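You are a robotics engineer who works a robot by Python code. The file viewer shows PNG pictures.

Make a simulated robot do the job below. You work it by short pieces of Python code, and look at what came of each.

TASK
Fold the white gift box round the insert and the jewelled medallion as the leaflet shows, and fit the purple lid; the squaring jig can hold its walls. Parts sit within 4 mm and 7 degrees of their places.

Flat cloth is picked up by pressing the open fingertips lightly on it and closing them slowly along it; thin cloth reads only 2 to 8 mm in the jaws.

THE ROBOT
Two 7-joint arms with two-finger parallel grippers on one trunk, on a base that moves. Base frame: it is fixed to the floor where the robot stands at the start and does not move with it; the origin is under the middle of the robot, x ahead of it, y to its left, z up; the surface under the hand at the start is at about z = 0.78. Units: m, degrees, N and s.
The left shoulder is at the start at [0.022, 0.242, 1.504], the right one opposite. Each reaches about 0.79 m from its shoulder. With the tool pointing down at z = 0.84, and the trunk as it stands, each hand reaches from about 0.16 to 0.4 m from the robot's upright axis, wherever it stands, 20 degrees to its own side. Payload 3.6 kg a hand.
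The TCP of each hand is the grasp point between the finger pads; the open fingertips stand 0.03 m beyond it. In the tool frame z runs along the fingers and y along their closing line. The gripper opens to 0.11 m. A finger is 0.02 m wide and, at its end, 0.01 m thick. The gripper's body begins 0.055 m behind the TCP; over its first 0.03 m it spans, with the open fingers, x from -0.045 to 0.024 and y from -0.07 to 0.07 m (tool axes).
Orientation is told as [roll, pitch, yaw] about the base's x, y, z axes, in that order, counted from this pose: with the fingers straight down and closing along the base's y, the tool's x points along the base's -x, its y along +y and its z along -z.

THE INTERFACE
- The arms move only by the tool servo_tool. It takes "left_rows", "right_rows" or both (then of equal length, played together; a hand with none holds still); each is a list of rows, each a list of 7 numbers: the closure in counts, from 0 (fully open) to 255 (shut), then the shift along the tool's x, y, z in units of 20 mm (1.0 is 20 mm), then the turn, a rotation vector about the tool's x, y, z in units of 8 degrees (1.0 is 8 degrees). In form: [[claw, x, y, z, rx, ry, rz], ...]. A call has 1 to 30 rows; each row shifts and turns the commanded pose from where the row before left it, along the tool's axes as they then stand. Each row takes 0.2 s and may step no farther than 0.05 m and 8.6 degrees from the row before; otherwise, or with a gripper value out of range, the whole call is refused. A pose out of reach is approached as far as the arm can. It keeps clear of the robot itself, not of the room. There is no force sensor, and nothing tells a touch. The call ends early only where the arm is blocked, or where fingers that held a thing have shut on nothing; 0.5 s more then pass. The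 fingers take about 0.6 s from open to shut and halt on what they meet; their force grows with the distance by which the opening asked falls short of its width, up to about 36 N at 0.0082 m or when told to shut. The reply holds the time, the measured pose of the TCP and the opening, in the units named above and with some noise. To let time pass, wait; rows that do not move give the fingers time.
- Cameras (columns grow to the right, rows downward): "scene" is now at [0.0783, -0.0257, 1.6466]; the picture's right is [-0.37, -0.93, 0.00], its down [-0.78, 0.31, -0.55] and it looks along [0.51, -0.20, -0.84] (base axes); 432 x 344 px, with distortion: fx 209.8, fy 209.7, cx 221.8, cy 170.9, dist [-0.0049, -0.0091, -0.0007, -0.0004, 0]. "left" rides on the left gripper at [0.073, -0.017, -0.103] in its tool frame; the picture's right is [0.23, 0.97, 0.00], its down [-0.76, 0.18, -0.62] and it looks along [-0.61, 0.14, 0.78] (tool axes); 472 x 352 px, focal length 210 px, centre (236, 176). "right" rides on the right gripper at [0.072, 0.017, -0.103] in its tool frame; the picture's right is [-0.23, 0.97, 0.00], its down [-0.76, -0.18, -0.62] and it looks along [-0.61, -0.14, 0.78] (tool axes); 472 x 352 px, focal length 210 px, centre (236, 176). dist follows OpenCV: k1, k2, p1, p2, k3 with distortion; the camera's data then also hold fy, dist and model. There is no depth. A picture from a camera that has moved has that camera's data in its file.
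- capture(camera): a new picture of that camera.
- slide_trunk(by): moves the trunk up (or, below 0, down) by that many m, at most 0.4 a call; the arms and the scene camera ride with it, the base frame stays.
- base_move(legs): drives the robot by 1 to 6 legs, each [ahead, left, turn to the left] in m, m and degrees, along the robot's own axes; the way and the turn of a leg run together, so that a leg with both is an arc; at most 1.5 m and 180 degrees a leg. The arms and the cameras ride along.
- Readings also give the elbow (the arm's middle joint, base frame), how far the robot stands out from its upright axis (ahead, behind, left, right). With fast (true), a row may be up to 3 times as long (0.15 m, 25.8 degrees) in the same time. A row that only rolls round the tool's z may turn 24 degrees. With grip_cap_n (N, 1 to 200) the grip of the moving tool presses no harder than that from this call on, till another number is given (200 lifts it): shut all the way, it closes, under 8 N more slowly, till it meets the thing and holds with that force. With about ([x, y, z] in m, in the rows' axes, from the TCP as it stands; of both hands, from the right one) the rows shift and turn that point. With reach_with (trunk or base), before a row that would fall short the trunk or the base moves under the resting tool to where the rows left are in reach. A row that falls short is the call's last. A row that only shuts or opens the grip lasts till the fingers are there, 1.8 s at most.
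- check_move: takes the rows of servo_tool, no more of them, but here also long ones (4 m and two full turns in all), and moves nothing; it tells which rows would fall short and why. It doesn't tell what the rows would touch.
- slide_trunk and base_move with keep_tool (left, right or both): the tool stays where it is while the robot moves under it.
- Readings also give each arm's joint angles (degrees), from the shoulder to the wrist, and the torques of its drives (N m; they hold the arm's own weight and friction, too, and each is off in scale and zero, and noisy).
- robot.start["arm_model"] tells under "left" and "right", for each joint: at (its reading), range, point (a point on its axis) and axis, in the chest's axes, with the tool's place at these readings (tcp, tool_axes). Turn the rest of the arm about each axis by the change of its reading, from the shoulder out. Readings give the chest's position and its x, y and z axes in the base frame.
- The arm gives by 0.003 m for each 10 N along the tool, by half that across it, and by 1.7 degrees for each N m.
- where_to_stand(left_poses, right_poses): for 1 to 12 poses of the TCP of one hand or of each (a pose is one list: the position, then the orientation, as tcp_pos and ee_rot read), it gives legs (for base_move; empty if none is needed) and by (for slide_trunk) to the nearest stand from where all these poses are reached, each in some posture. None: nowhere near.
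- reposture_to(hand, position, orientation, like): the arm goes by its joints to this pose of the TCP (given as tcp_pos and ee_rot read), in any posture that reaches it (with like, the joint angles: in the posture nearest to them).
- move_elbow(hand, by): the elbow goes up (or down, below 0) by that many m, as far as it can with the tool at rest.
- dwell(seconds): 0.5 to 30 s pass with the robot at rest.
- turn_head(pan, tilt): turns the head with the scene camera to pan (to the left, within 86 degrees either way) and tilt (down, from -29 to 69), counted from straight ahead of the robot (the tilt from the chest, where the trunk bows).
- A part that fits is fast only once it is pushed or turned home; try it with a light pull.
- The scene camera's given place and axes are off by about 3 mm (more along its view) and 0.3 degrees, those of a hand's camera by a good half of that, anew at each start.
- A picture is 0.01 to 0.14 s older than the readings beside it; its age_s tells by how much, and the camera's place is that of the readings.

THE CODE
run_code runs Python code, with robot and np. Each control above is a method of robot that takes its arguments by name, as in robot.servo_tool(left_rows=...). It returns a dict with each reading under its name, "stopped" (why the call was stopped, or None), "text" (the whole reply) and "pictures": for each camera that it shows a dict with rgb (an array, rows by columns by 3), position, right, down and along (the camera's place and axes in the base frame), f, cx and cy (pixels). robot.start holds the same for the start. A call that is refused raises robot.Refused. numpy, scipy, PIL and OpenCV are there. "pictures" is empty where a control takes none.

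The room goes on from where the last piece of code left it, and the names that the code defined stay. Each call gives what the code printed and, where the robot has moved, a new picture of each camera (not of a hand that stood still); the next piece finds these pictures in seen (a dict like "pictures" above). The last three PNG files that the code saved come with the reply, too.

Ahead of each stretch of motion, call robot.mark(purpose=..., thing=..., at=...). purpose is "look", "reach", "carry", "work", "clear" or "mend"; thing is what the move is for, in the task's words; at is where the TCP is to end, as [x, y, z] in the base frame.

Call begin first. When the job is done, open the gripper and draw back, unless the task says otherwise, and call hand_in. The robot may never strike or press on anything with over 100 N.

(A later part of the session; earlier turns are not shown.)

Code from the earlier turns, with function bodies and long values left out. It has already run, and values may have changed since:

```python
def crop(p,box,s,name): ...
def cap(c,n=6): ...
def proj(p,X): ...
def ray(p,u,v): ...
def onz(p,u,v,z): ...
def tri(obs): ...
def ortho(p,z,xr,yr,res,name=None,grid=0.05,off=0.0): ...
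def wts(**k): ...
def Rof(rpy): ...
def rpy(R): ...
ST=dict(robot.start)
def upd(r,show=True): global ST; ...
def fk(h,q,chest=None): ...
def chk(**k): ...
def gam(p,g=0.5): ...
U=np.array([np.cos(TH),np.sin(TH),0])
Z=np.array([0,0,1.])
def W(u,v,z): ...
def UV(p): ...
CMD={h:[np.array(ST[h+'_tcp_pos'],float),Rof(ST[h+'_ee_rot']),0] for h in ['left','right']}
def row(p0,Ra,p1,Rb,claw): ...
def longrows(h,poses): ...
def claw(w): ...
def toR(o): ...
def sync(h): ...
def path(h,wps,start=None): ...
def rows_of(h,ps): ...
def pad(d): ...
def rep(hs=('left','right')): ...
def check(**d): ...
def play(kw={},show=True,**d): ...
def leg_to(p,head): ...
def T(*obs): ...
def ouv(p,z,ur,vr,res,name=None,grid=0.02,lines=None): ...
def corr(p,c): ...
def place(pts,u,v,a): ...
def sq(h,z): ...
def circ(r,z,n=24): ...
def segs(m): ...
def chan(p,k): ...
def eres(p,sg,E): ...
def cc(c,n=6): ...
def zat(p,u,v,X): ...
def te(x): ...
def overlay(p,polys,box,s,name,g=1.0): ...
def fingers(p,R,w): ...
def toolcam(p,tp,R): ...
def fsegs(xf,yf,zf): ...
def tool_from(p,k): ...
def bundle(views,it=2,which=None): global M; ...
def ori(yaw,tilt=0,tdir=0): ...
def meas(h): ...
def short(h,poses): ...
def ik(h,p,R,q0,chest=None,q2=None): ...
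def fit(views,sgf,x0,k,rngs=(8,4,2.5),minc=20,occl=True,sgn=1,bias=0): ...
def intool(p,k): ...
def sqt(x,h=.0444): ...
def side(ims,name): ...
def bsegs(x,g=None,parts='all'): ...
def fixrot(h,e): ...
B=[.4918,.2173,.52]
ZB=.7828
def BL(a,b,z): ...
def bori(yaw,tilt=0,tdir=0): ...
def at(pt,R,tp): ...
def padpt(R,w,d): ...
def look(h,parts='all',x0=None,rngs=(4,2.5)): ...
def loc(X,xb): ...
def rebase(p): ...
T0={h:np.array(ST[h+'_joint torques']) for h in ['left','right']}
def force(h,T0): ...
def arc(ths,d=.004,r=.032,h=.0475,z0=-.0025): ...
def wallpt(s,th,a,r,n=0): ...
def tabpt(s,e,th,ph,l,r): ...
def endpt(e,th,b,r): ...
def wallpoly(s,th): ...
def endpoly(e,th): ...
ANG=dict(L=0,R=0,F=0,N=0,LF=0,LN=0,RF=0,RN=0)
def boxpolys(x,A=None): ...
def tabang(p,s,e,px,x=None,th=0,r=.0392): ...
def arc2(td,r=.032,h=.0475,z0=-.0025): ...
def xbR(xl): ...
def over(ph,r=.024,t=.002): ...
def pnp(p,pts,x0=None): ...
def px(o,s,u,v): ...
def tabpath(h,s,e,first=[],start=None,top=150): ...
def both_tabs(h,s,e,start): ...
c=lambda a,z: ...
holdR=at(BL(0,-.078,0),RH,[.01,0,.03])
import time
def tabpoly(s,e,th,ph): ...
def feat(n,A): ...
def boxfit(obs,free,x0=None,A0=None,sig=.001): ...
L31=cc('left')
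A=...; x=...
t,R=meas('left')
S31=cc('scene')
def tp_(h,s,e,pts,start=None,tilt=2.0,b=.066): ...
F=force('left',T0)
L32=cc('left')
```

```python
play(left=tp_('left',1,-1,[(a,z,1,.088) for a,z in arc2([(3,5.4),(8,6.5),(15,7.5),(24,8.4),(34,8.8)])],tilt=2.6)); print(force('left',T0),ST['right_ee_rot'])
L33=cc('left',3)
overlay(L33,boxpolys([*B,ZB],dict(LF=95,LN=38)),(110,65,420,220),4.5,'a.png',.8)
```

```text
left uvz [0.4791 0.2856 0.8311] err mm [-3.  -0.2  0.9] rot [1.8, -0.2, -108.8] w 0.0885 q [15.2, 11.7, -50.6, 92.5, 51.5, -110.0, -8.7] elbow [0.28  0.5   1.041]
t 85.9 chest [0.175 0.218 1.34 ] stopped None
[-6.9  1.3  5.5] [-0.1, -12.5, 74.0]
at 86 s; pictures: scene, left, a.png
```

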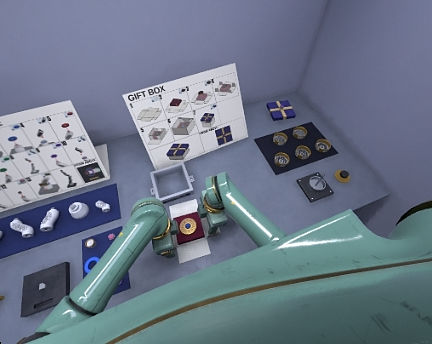

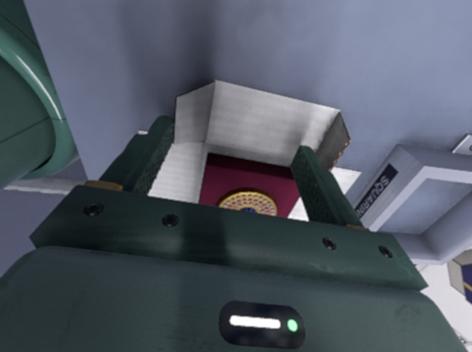

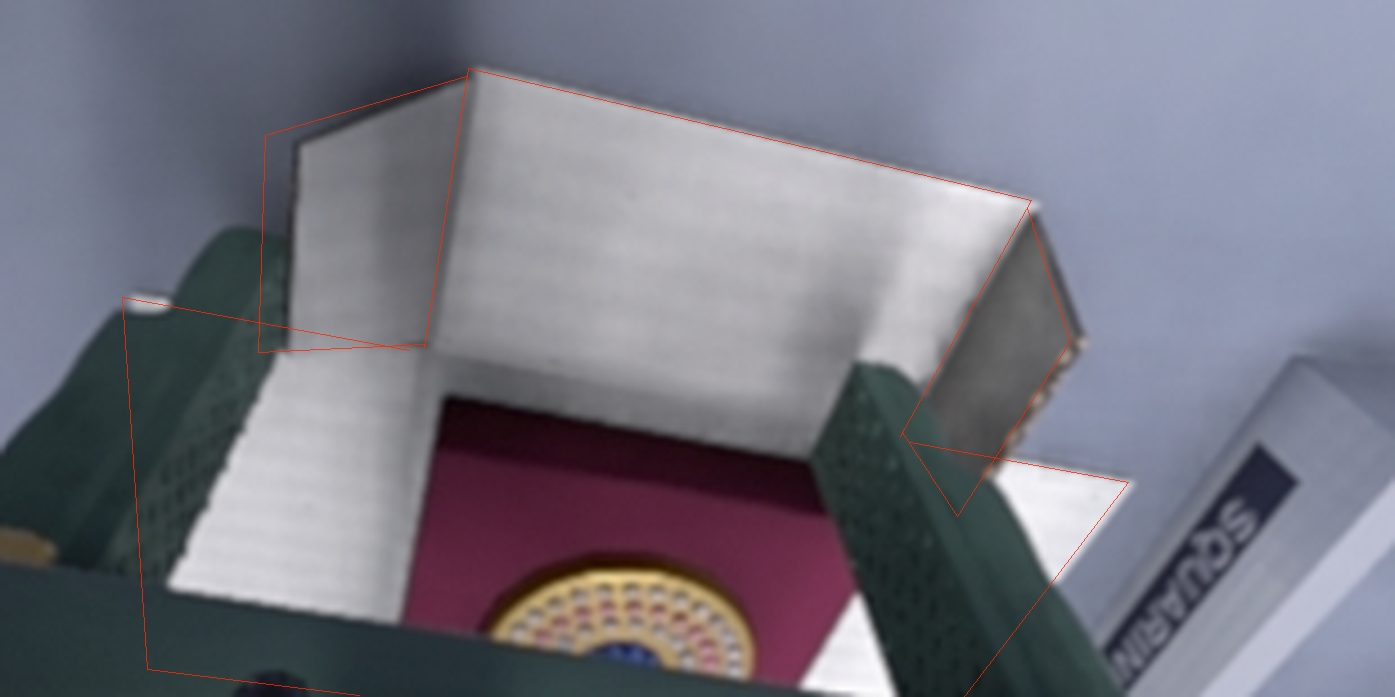

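```python
robot.mark(purpose='work',thing='white gift box: left tabs',at=list(BL(0,.068,.038)))
p1=tp_('left',1,-1,[(a,z,1,.088) for a,z in arc2([(47,8),(58,7)])],tilt=2.6)
B[:]=[.5013,.2186,-3.65]
Rv=bori(-90); c=lambda a,z,b=.068: at(BL(a,b,z),Rv,[0,0,.03])
p1+=path('left',[(c(-.005,.022),Rv,.088,1),(c(.0035,.019),Rv,.088,2),(c(.001,.017),Rv,.07,1),(c(0,.015),Rv,.058,1),(c(0,.012),Rv,.05,1),(c(0,.0072),Rv,.05,3),(c(0,.018),Rv,.04,2),(c(0,.030),Rv,.036,2)],start=p1[-1])
play(left=p1,show=False)
def wp_(h,s,pts,start=None,ww=.05):
    out=[]
    for b,z,n,*t in pts:
        R=bori(-90*s,t[0] if t else -1.5,90*s); out.append((at(BL(0,s*b,z),R,[-.0098,0,.03]),R,ww,n))
    return path(h,out,start=start)
robot.mark(purpose='reach',thing='white gift box: left wall',at=list(BL(0,.115,.03)))
play(left=wp_('left',1,[(.095,.022,2),(.106,.006,2)]))
time.sleep(.5); L34=cc('left'); T0['left']=np.array(ST['left_joint torques'])
overlay(L34,boxpolys([*B,ZB],dict(LF=85,LN=85)),(110,100,360,225),5.5,'a.png',.8)
```

```text
left uvz [0.509  0.3344 0.8194] err mm [0.4 1.  0.4] rot [-0.2, 1.6, -108.9] w 0.0498 q [18.2, 15.1, -47.6, 87.4, 54.7, -107.4, -15.3] elbow [0.297 0.52  1.051]
t 90.6 chest [0.176 0.217 1.34 ] stopped None
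at 91 s; pictures: scene, left, a.png
```

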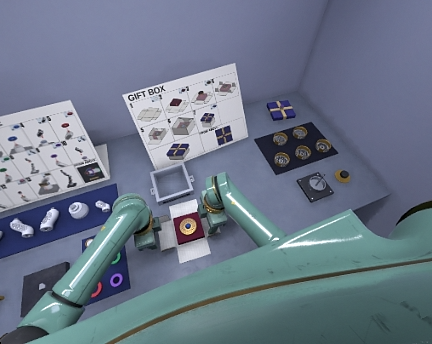

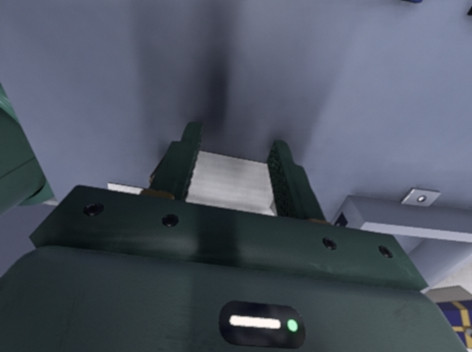

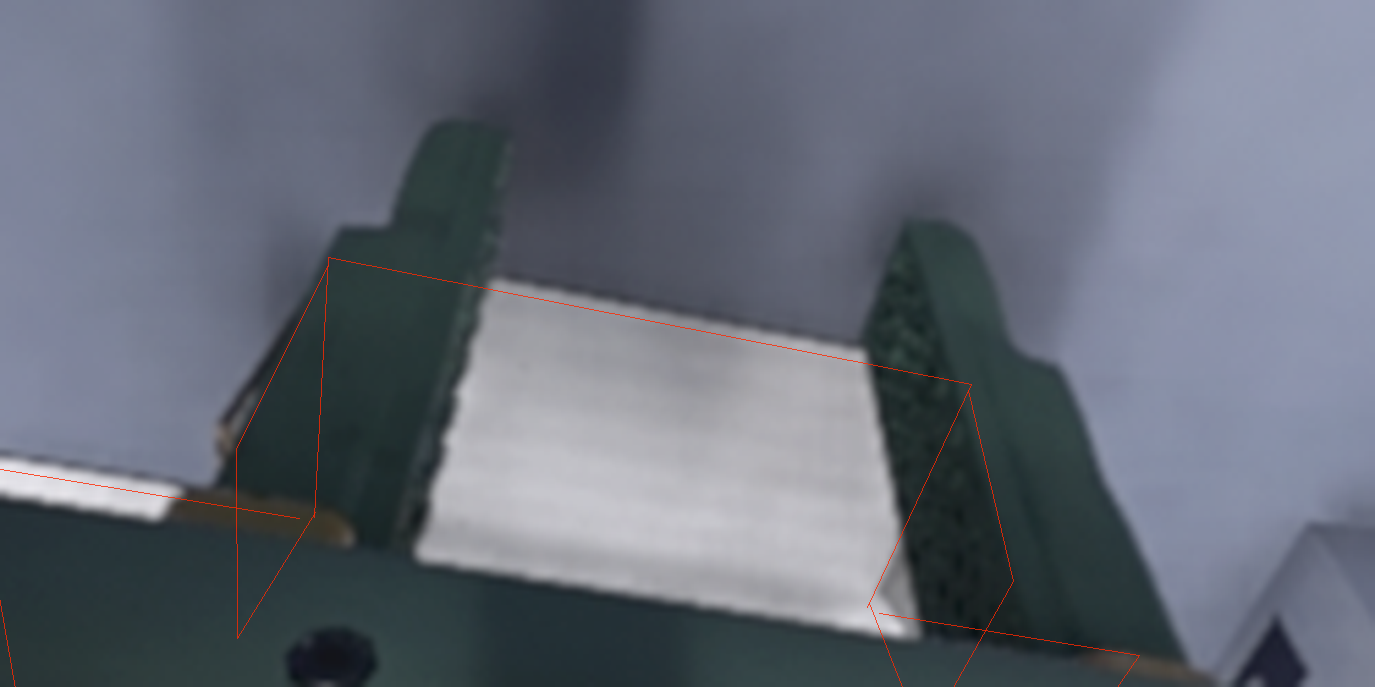

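```python
t,R=meas('left')
for uv in [(500,278),(863,348),(100,473)]:
    X=onz(L34,*px((110,100),5.5,*uv),.7825); print(loc(X,[*B,ZB]),R.T@(X-t))
S34=cc('scene',12)
side([overlay(S34,[],(150,195,200,265),13,None,1),overlay(S34,boxpolys([*B,ZB],dict(LF=85,LN=85)),(150,195,200,265),13,None,1)],'a.png')
```

```text
[-0.024   0.1018 -0.0003] [-0.015  -0.0247  0.0349]
[ 0.0296  0.1021 -0.0003] [-0.0148  0.0288  0.035 ]
[-0.0811  0.0521 -0.0003] [-0.0647 -0.0818  0.0335]
at 91 s; pictures: a.png
```

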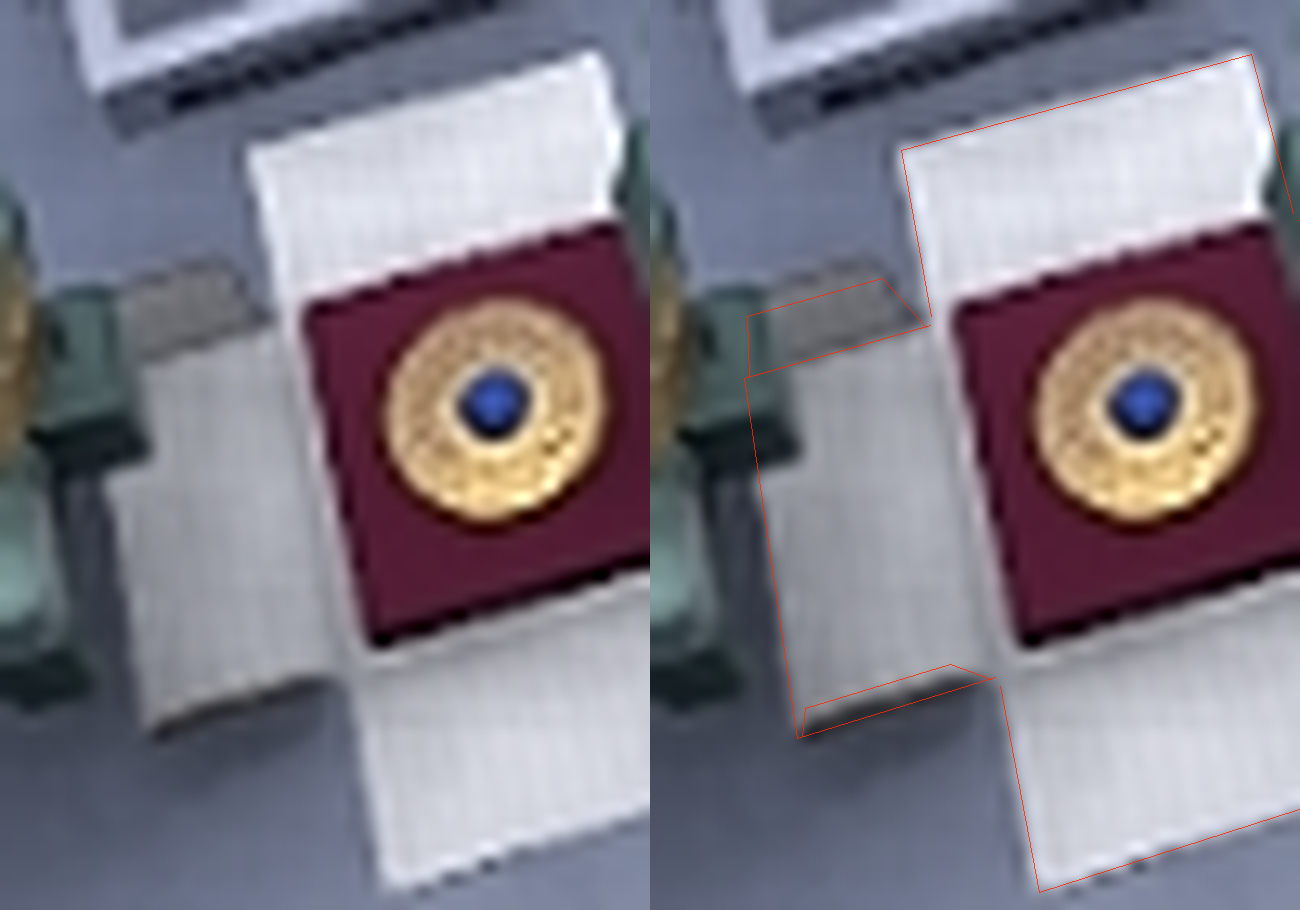

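```python
robot.mark(purpose='work',thing='white gift box: left wall',at=list(BL(0,.06,.06)))
play(left=wp_('left',1,[(.105,.001,1),(.104,-.003,1),(.0974,-.003,2)])); F=force('left',T0); print(F)
def warc(td,h): return [(a,z,1) for a,z in arc2(td,r=.0493,h=h)]
if 3.5<F[1]<14:
    play(left=wp_('left',1,warc([(2,4.0),(5,4.5),(10,5),(16,5.3),(24,5.3),(33,5)],.0516))); print(force('left',T0))
L35=cc('left',3)
overlay(L35,boxpolys([*B,ZB],dict(L=35,LF=80,LN=80)),(110,100,360,225),5.5,'a.png',.8)
```

```text
left uvz [0.5084 0.3284 0.8104] err mm [0.3 3.6 0.4] rot [-0.1, 1.9, -108.8] w 0.0497 q [18.5, 13.8, -48.5, 85.2, 53.1, -105.8, -15.6] elbow [0.295 0.512 1.047]
t 91.7 chest [0.176 0.218 1.34 ] stopped None
[-0.2  3.7  0.3]
left uvz [0.5054 0.3163 0.8371] err mm [-2.1  0.9 -0.3] rot [0.0, 1.8, -108.8] w 0.0498 q [18.3, 13.0, -47.5, 90.1, 56.2, -113.3, -11.1] elbow [0.3   0.508 1.045]
t 93.5 chest [0.176 0.217 1.34 ] stopped None
[0.1 0.3 0.6]
at 94 s; pictures: scene, left, a.png
```

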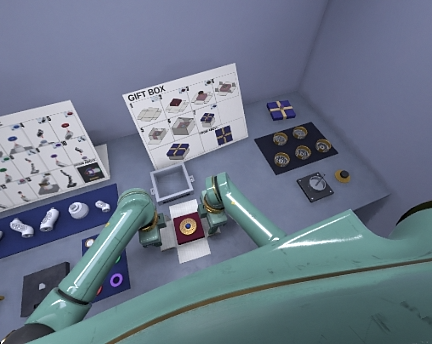

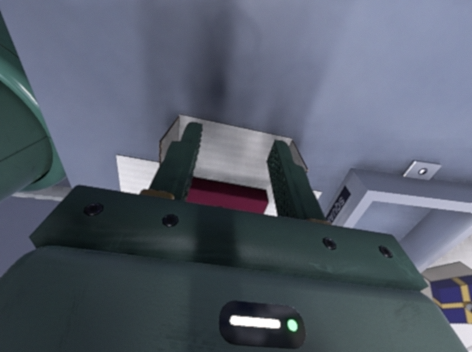

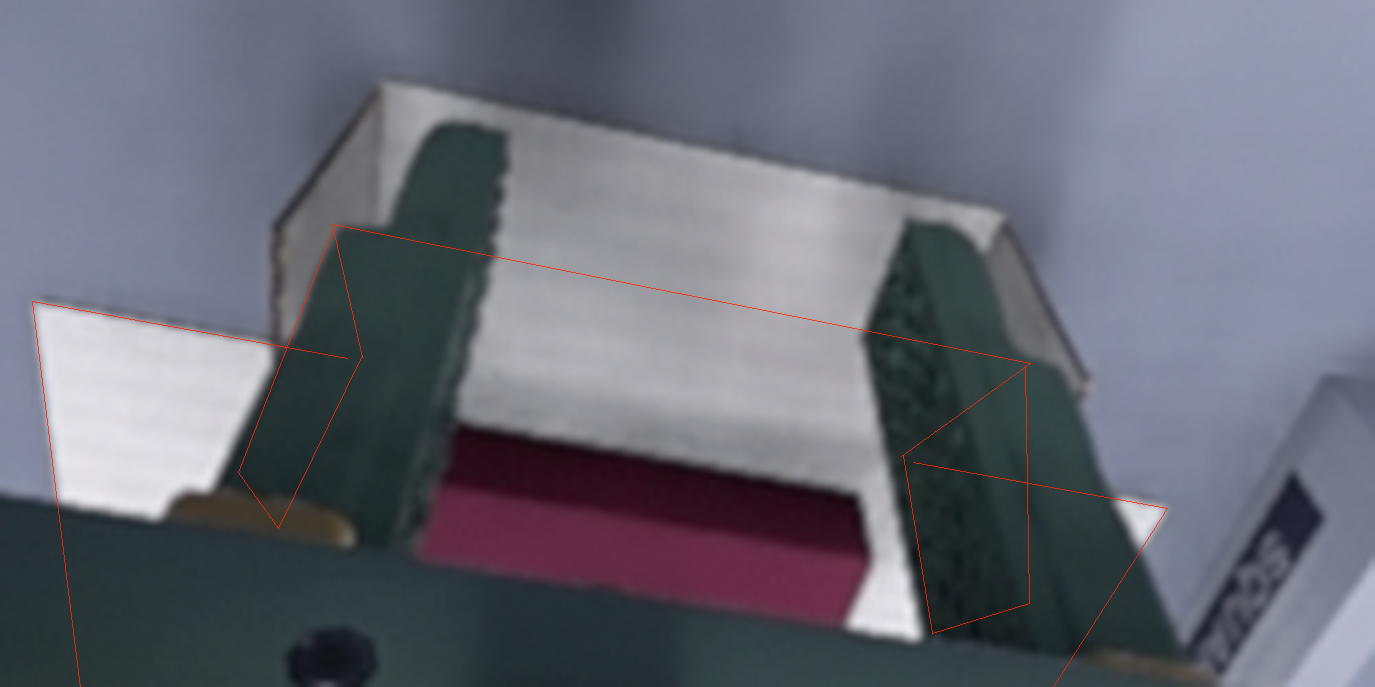

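```python
x,A=boxfit([(L35,(110,100),5.5,{'w:LN':(381,82),'w:LF':(1005,216),'to:LN':(274,230),'to:LF':(1088,386),'e:LF':(1166,507),'e:LN':(33,300)})],['L','LN','LF'],A0=dict(LN=80,LF=80))
robot.mark(purpose='mend',thing='white gift box: left wall',at=list(BL(0,.06,.06)))
play(left=wp_('left',1,[(.103,.014,1),(.105,.002,1),(.104,-.004,1),(.0945,-.004,3)])); F=force('left',T0); print(F)
L36=cc('left'); t,R=meas('left')
overlay(L36,[[t+R@[-.0098,-.035,.03],t+R@[-.0098,.035,.03]]],(160,110,320,200),8,'a.png',.7)
```

```text
box [ 0.5012  0.2181 -3.5405  0.7822] {'L': np.float64(0.2), 'LN': np.float64(78.6), 'LF': np.float64(74.1)} res [0.6 0.4 0.2 0.3 0.4 0.5] view shifts [array([-0., -0.,  0.])]
left uvz [0.5065 0.3265 0.8101] err mm [-1.4  4.6  1.1] rot [-0.1, 2.3, -108.8] w 0.0497 q [18.5, 13.5, -48.7, 84.8, 52.6, -106.0, -15.4] elbow [0.297 0.513 1.046]
t 94.9 chest [0.176 0.219 1.34 ] stopped None
[-3.5 11.7  7.3]
at 95 s; pictures: scene, left, a.png
```

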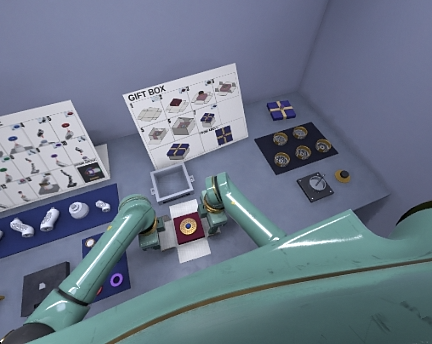

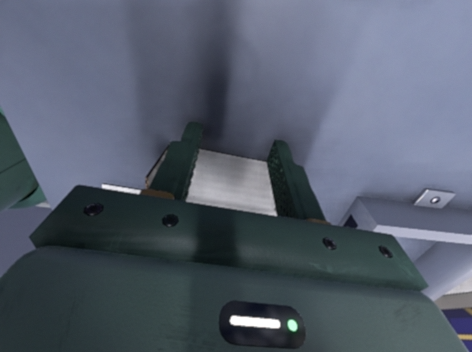

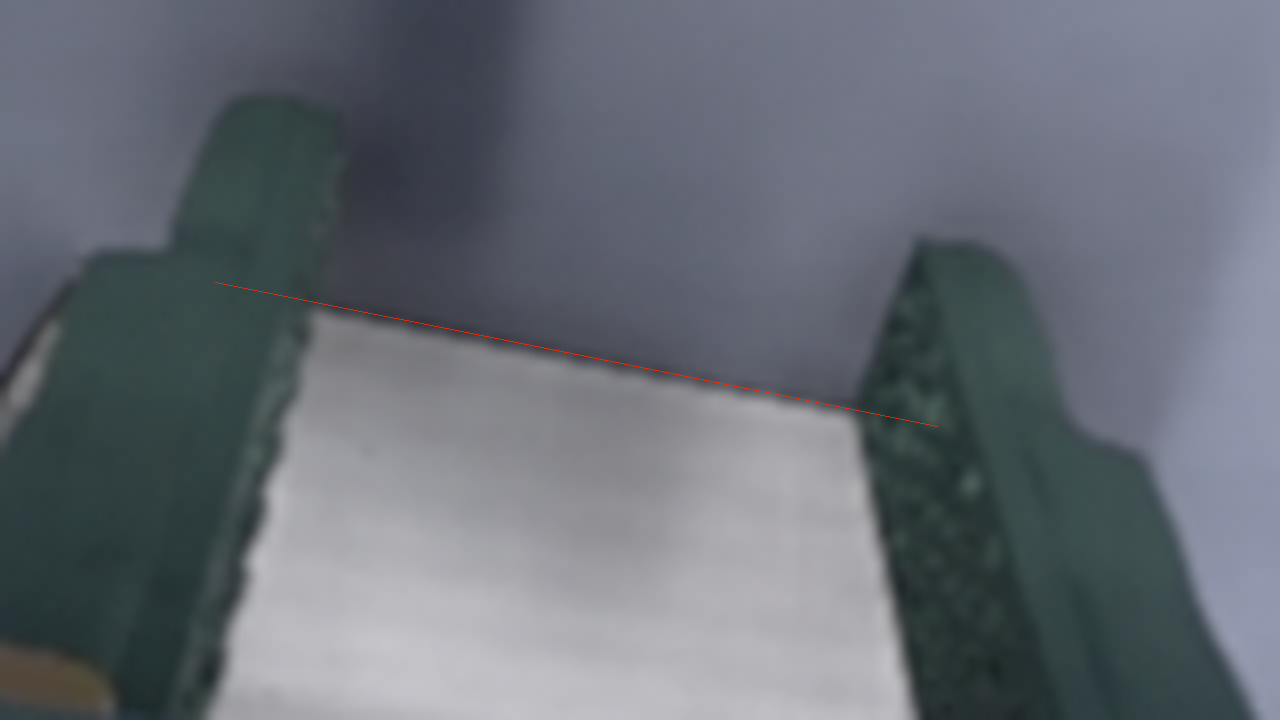

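```python
play(left=wp_('left',1,warc([(2,6.6),(6,7),(12,7.4),(20,7.4),(30,7)],.0516))); print(force('left',T0))
L37=cc('left',3)
overlay(L37,boxpolys([*B,ZB],dict(L=33,LF=75,LN=79)),(110,100,360,225),5.5,'a.png',.8)
```

```text
left uvz [0.507  0.3194 0.8353] err mm [-0.4  4.7  0.1] rot [0.0, 2.3, -108.8] w 0.0498 q [18.4, 13.0, -47.6, 89.7, 55.7, -113.2, -11.1] elbow [0.298 0.51  1.045]
t 96.4 chest [0.176 0.219 1.34 ] stopped None
[1.8 8.5 3. ]
at 96 s; pictures: scene, left, a.png
```

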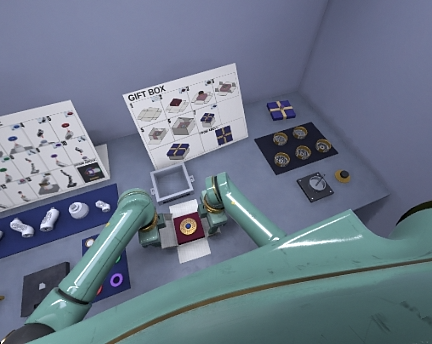

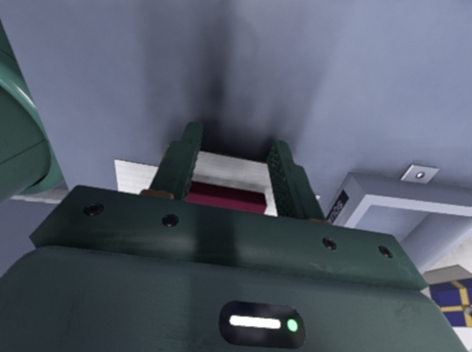

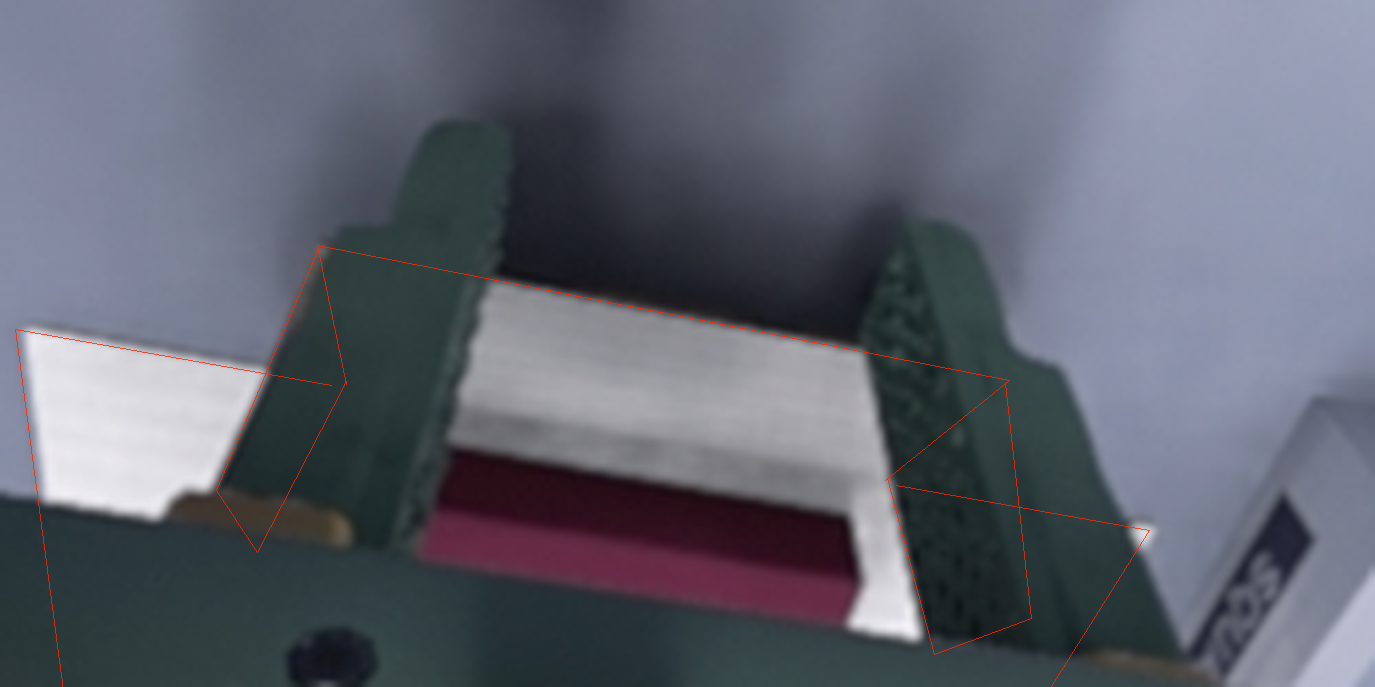

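```python
for tau in (0,4,8):
    pl=wp_('left',1,[(.052,.04,3,tau),(.046,.036,1,tau),(.0525,-.001,3,tau),(.0525,-.001,3,tau)])
    pr=[list(CMD['right'])]*7+wp_('right',-1,[(.08,.04,1,tau),(.046,.036,1,tau),(.048,-.001,1,tau)])
    print(tau,check(left=pl,right=pr))
```

```text
0 True
4 True
8 True
at 96 s; pictures: scene
```

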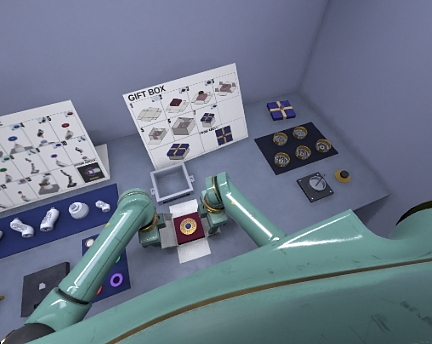

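```python
robot.mark(purpose='work',thing='white gift box: left wall',at=list(BL(0,.064,.029)))
pts=warc([(41,6),(53,5),(64,4.5)],.0516)+[(.060,.036,1,1),(.055,.020,1,3),(.0528,.004,1,4),(.0522,-.001,1,4)]
play(left=wp_('left',1,pts)); print(force('left',T0))
L38=cc('left',3)
robot.mark(purpose='reach',thing='white gift box: right wall',at=list(BL(0,-.115,.03)))
p1=path('right',[(holdR+W(.005,.002,.004),bori(90+2,12,-90),None,2),(at(BL(0,-.085,.016),bori(90,8,-90),[.01,0,.03]),bori(90,8,-90),.05,1)])
play(right=p1+wp_('right',-1,[(.100,.018,1,1),(.110,.008,1)],start=p1[-1]))
time.sleep(.5); R38=cc('right'); T0['right']=np.array(ST['right_joint torques'])
S38=cc('scene',10); L39=cc('left')
overlay(R38,boxpolys([*B,ZB],dict(L=86,LF=75,LN=79)),(110,100,360,225),5.5,'a.png',.8)
side([overlay(q,boxpolys([*B,ZB],dict(L=86,LF=75,LN=79)),(70,90,370,225),2.4,None,.8) for q in (L38,L39)],'b.png')
side([overlay(S38,[],(160,195,220,265),11,None,1),overlay(S38,boxpolys([*B,ZB],dict(L=86,LF=75,LN=79)),(160,195,220,265),11,None,1)],'c.png')
```

```text
left uvz [0.5057 0.2833 0.8111] err mm [0.3 0.8 0.1] rot [-0.2, -3.9, -109.1] w 0.0498 q [18.8, 10.1, -49.1, 83.0, 53.4, -101.4, -17.3] elbow [0.301 0.493 1.046]
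t 98.5 chest [0.177 0.216 1.34 ] stopped None
[ 0.3  1.1 -0.7]
right uvz [0.4941 0.1008 0.821 ] err mm [ 0.3  0.9 -0. ] rot [0.1, 0.9, 71.1] w 0.0497 q [2.7, -0.9, -22.2, 92.1, 141.0, 113.7, 79.0] elbow [ 0.226 -0.007  1.026]
t 100.5 chest [0.178 0.216 1.34 ] stopped None
at 101 s; pictures: scene, right, left, a.png, b.png, c.png
```

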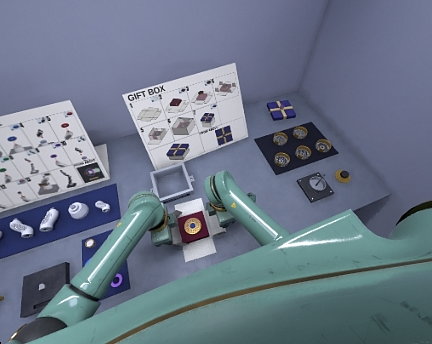

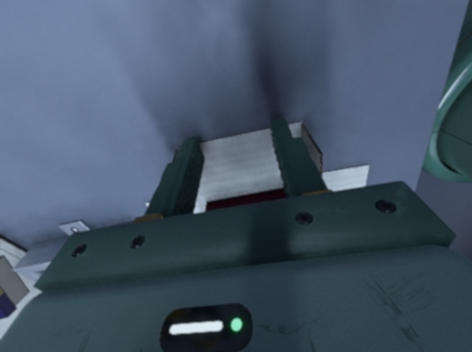

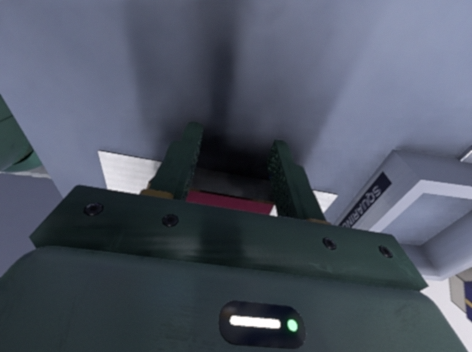

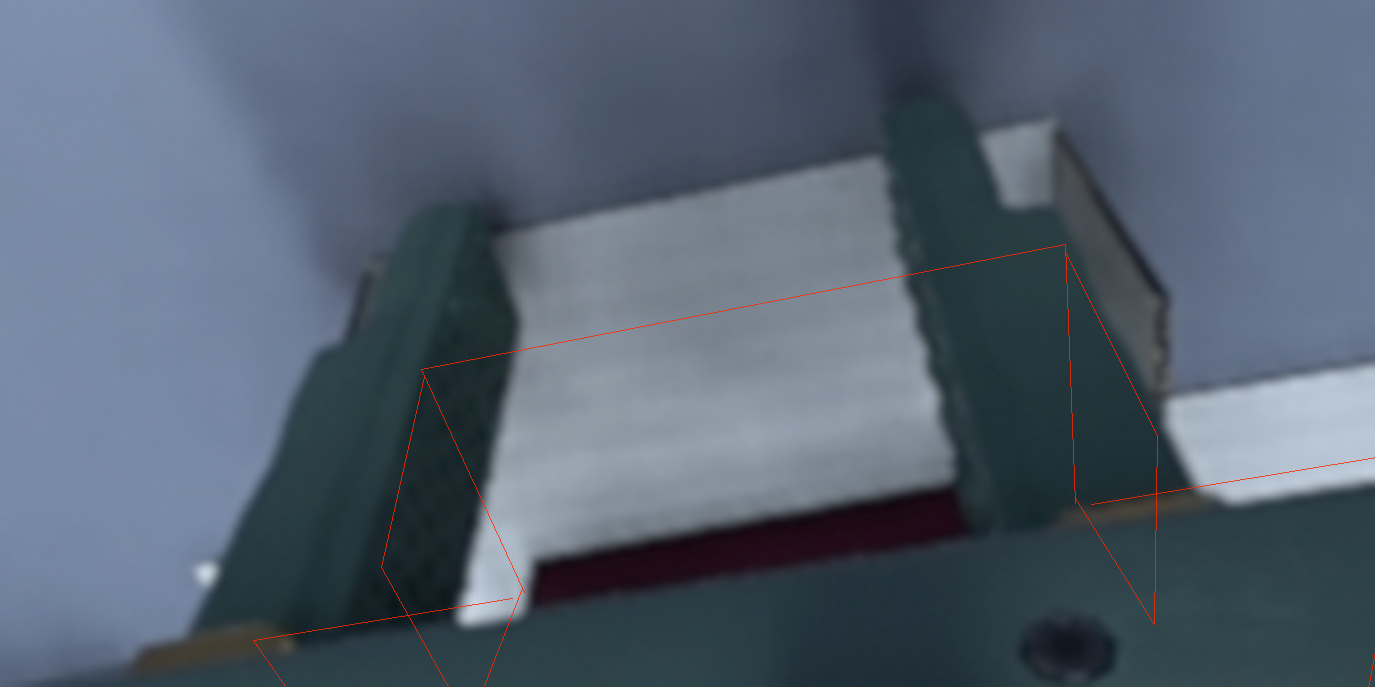

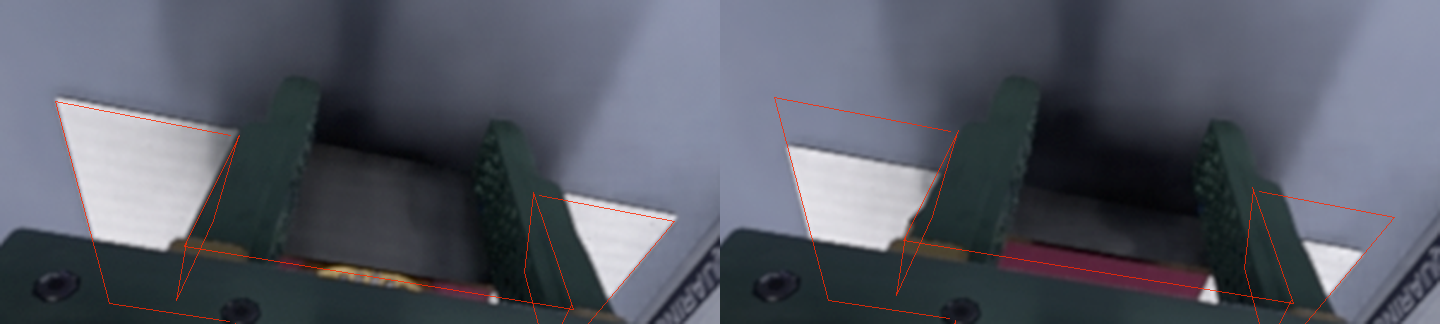

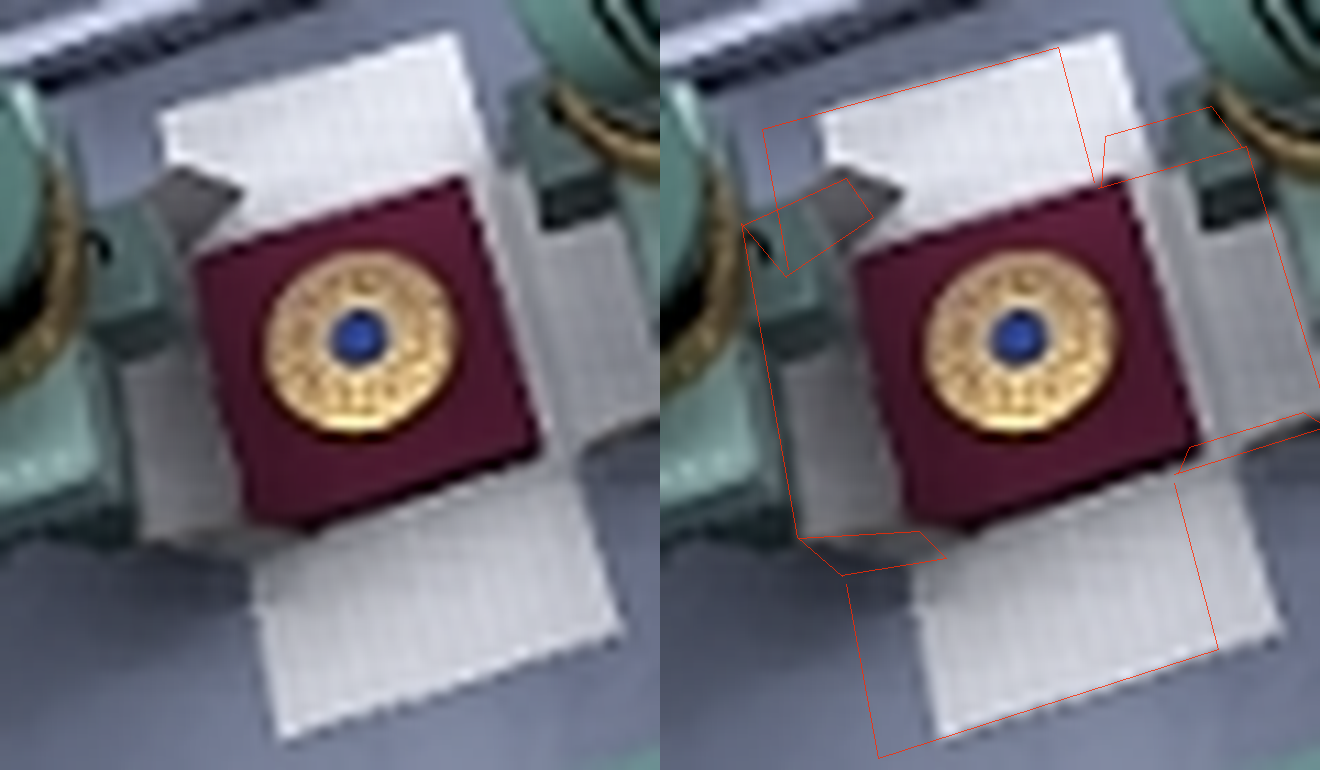

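```python
T0['left']=np.array(ST['left_joint torques'])
robot.mark(purpose='work',thing='white gift box: right wall',at=list(BL(0,-.06,.029)))
play(right=wp_('right',-1,[(.124,.006,1),(.127,.000,1),(.124,-.0026,1),(.102,-.0026,4),(.0925,-.003,3)])); print(force('left',T0),force('right',T0)); rep(['left'])
R40=cc('right'); t,R=meas('right'); L40=cc('left')
overlay(R40,[[t+R@[-.0098,-.035,.03],t+R@[-.0098,.035,.03]]],(160,110,320,200),8,'a.png',.7)
```

```text
right uvz [0.4948 0.1134 0.8094] err mm [-0.1 -3.9 -0.6] rot [0.0, 1.5, 71.0] w 0.0495 q [3.5, -3.3, -22.6, 88.1, 140.2, 110.7, 81.2] elbow [0.227 0.001 1.029]
t 102.9 chest [0.177 0.215 1.34 ] stopped None
[ 0.8  6.3 -0.8] [  0.1 -11.6   6. ]
left uvz [0.506  0.2849 0.8099] err mm [ 0.6  2.4 -1.1] rot [-0.1, -3.2, -109.0] w 0.0498 q [18.8, 10.3, -49.1, 83.1, 53.3, -101.9, -17.1] elbow [0.3   0.494 1.045]
t 102.9 chest [0.177 0.215 1.34 ] stopped None
at 103 s; pictures: scene, right, a.png
```

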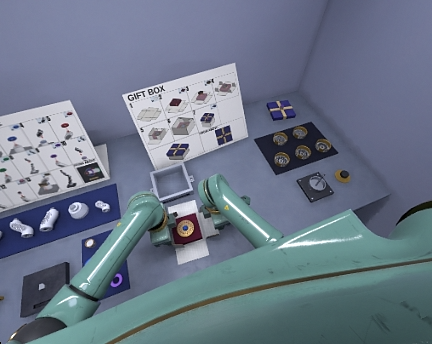

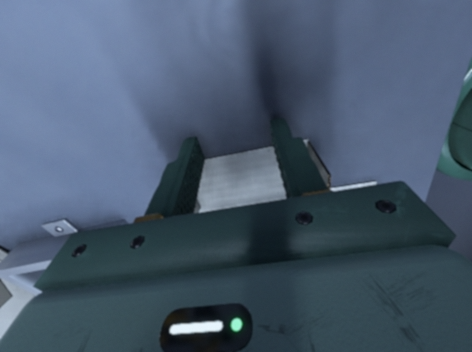

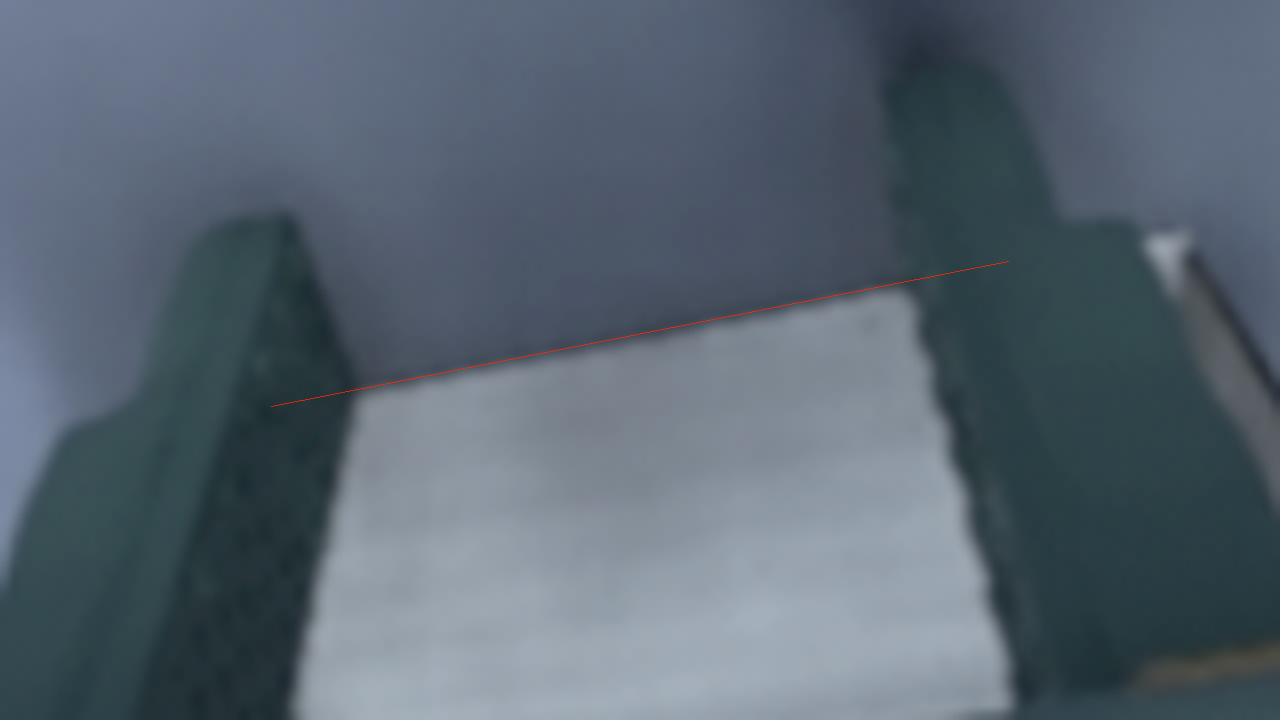

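```python
play(right=wp_('right',-1,warc([(2,6.1),(6,6.5),(12,6.9),(20,6.9),(30,6.5)],.049))); print(force('left',T0),force('right',T0))
R41=cc('right',3); S41=cc('scene'); L41=cc('left',3)
AA=dict(L=88,R=33,LF=75,LN=79,RF=83,RN=82)
overlay(R41,boxpolys([*B,ZB],AA),(110,100,400,225),4.5,'a.png',.8)
overlay(L41,boxpolys([*B,ZB],AA),(70,100,370,225),4.5,'b.png',.8)
side([overlay(S41,[],(160,195,220,270),11,None,1),overlay(S41,boxpolys([*B,ZB],AA),(160,195,220,270),11,None,1)],'c.png')
```

```text
right uvz [0.4954 0.1228 0.8336] err mm [ 0.1 -1.8 -1.6] rot [0.1, 1.5, 71.0] w 0.0495 q [4.1, -2.9, -24.6, 92.2, 137.3, 117.5, 79.4] elbow [0.236 0.    1.03 ]
t 104.4 chest [0.178 0.216 1.339] stopped None
[ 1.   9.3 -0.6] [-1.1 -9.2  1.9]
at 104 s; pictures: scene, right, a.png, b.png, c.png
```

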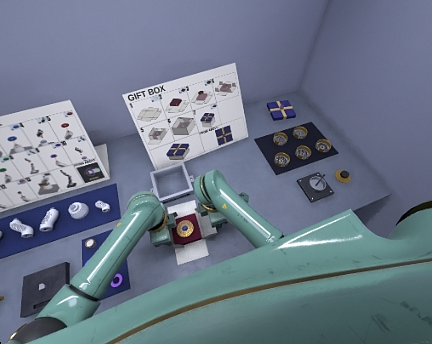

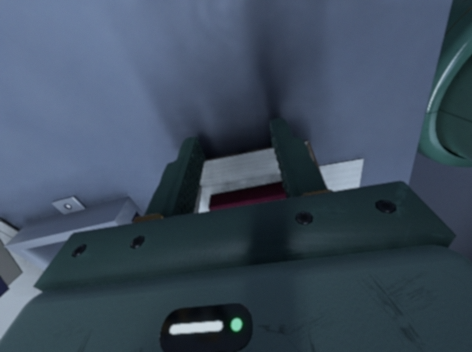

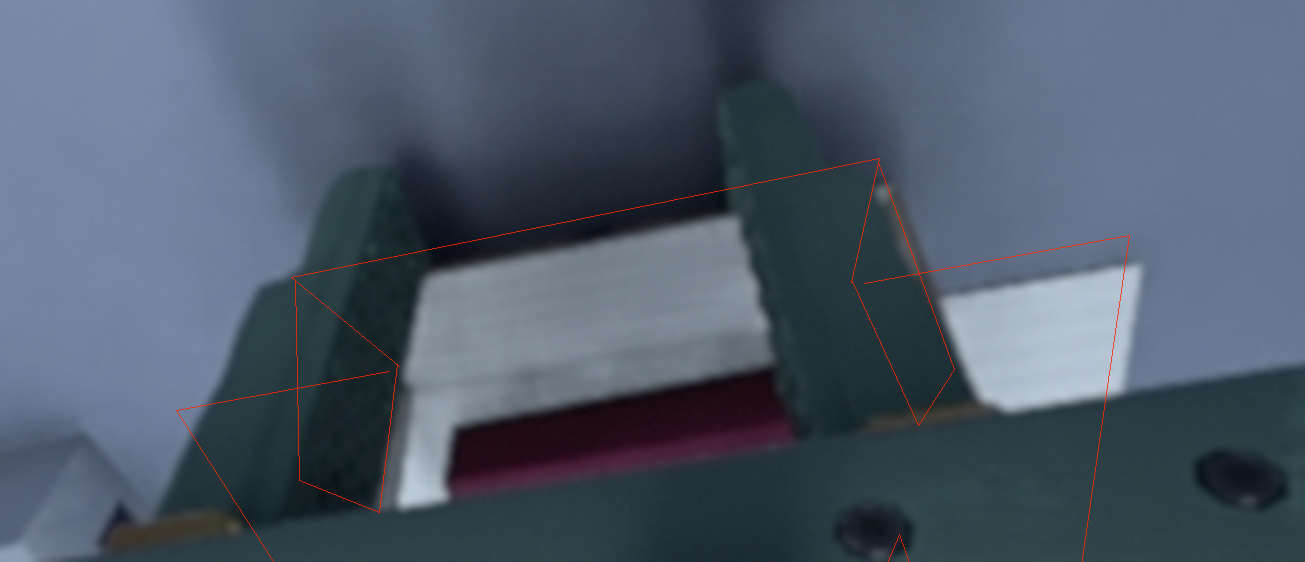

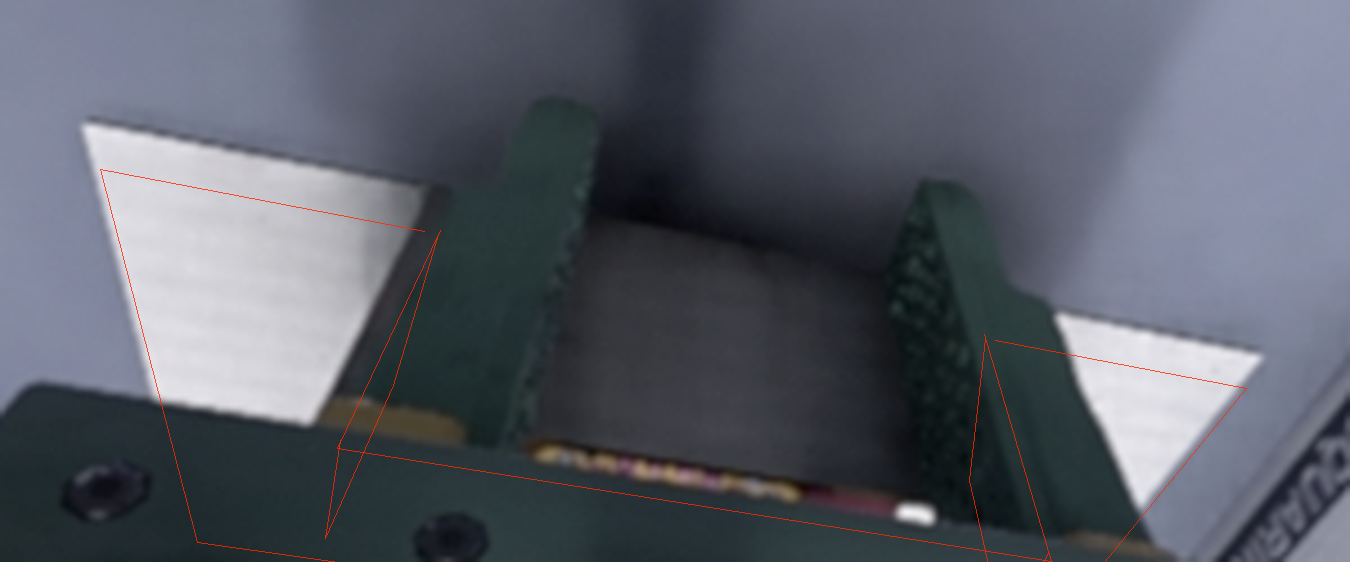

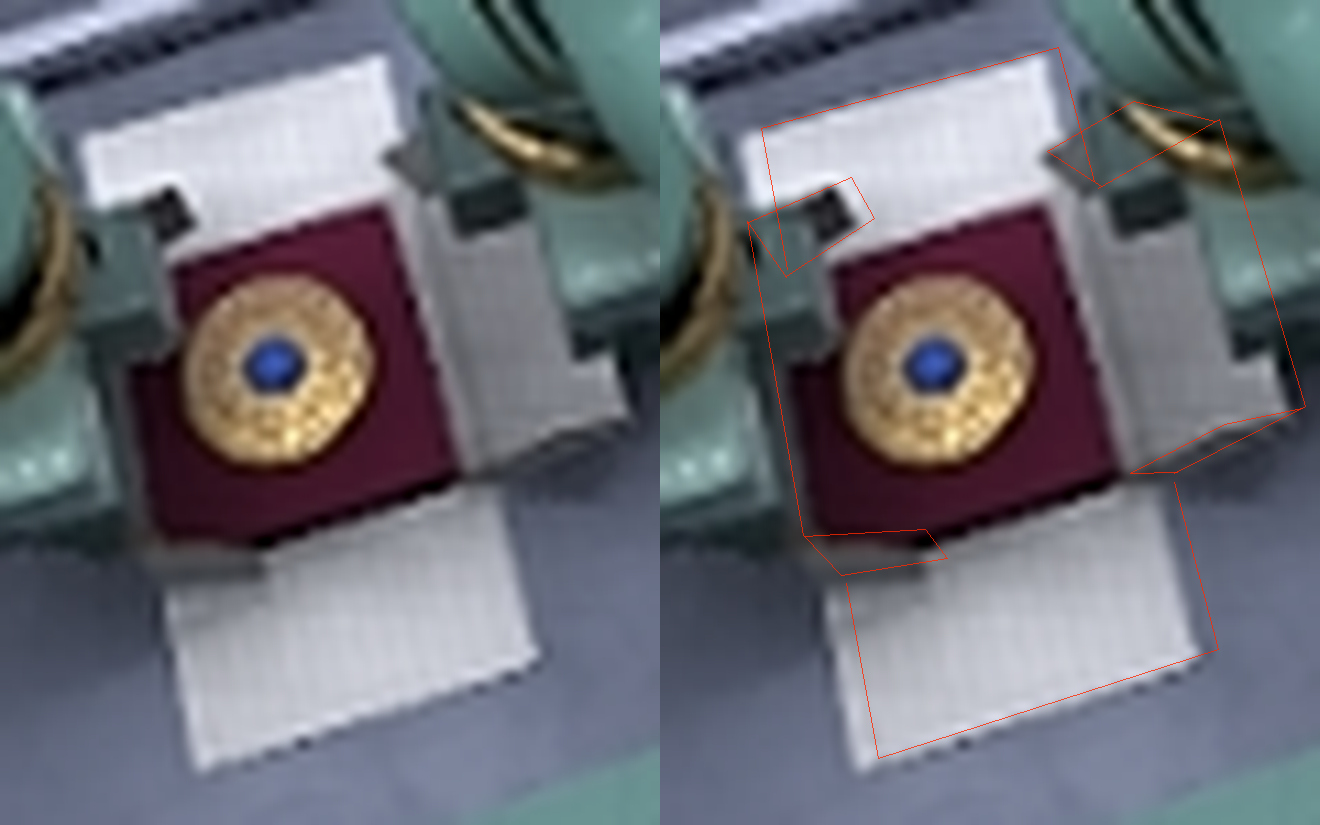

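```python
ANG.update(AA)
oL=(L41,(70,100),4.5,{'e:LN':(82,121),'e:LF':(1264,355)}); oR=(R41,(110,100),4.5,{'e:RN':(1143,264),'n:RF':(411,390)}); oS=(S41,(160,195),11,{'e:LF':(80,136),'e:RF':(385,56),'e:RN':(540,658),'e:LN':(195,772)})
boxfit([oL],[]); boxfit([oS],[]); x,A=boxfit([oL,oR,oS],[])
for h in ('left','right'):
    t,R=meas(h); print(h,loc(t+R@[-.0098,0,.03],x),loc(t+R@[-.0098,0,.03],[*B,ZB]))
overlay(L41,boxpolys(x)+[[(lambda t,R:t+R@[-.0098,y,.03])(*meas('left')) for y in (-.035,.035)]],(70,100,370,225),4.5,'b.png',.5)
```

```text
box [ 0.5005  0.2266 -3.7341  0.7822] {} res [0. 0.] view shifts [array([ 0., -0.,  0.])]
box [ 0.4997  0.2249 -3.6821  0.7857] {} res [0.2 0.4 0.3 0.2] view shifts [array([ 0., -0., -0.])]
box [ 0.5002  0.2255 -3.7631  0.7834] {} res [0.2 0.2 0.6 0.6 0.3 0.4 0.4 0.2] view shifts [array([ 0.3,  1.1, -1. ]), array([-0.4, -0.8,  1. ]), array([ 0.1, -0.3,  0.1])]
left [ 0.0021  0.0505 -0.003 ] [ 0.0006  0.0573 -0.0024]
right [ 0.002  -0.0933  0.0217] [ 0.0002 -0.0866  0.0222]
at 104 s; pictures: b.png
```

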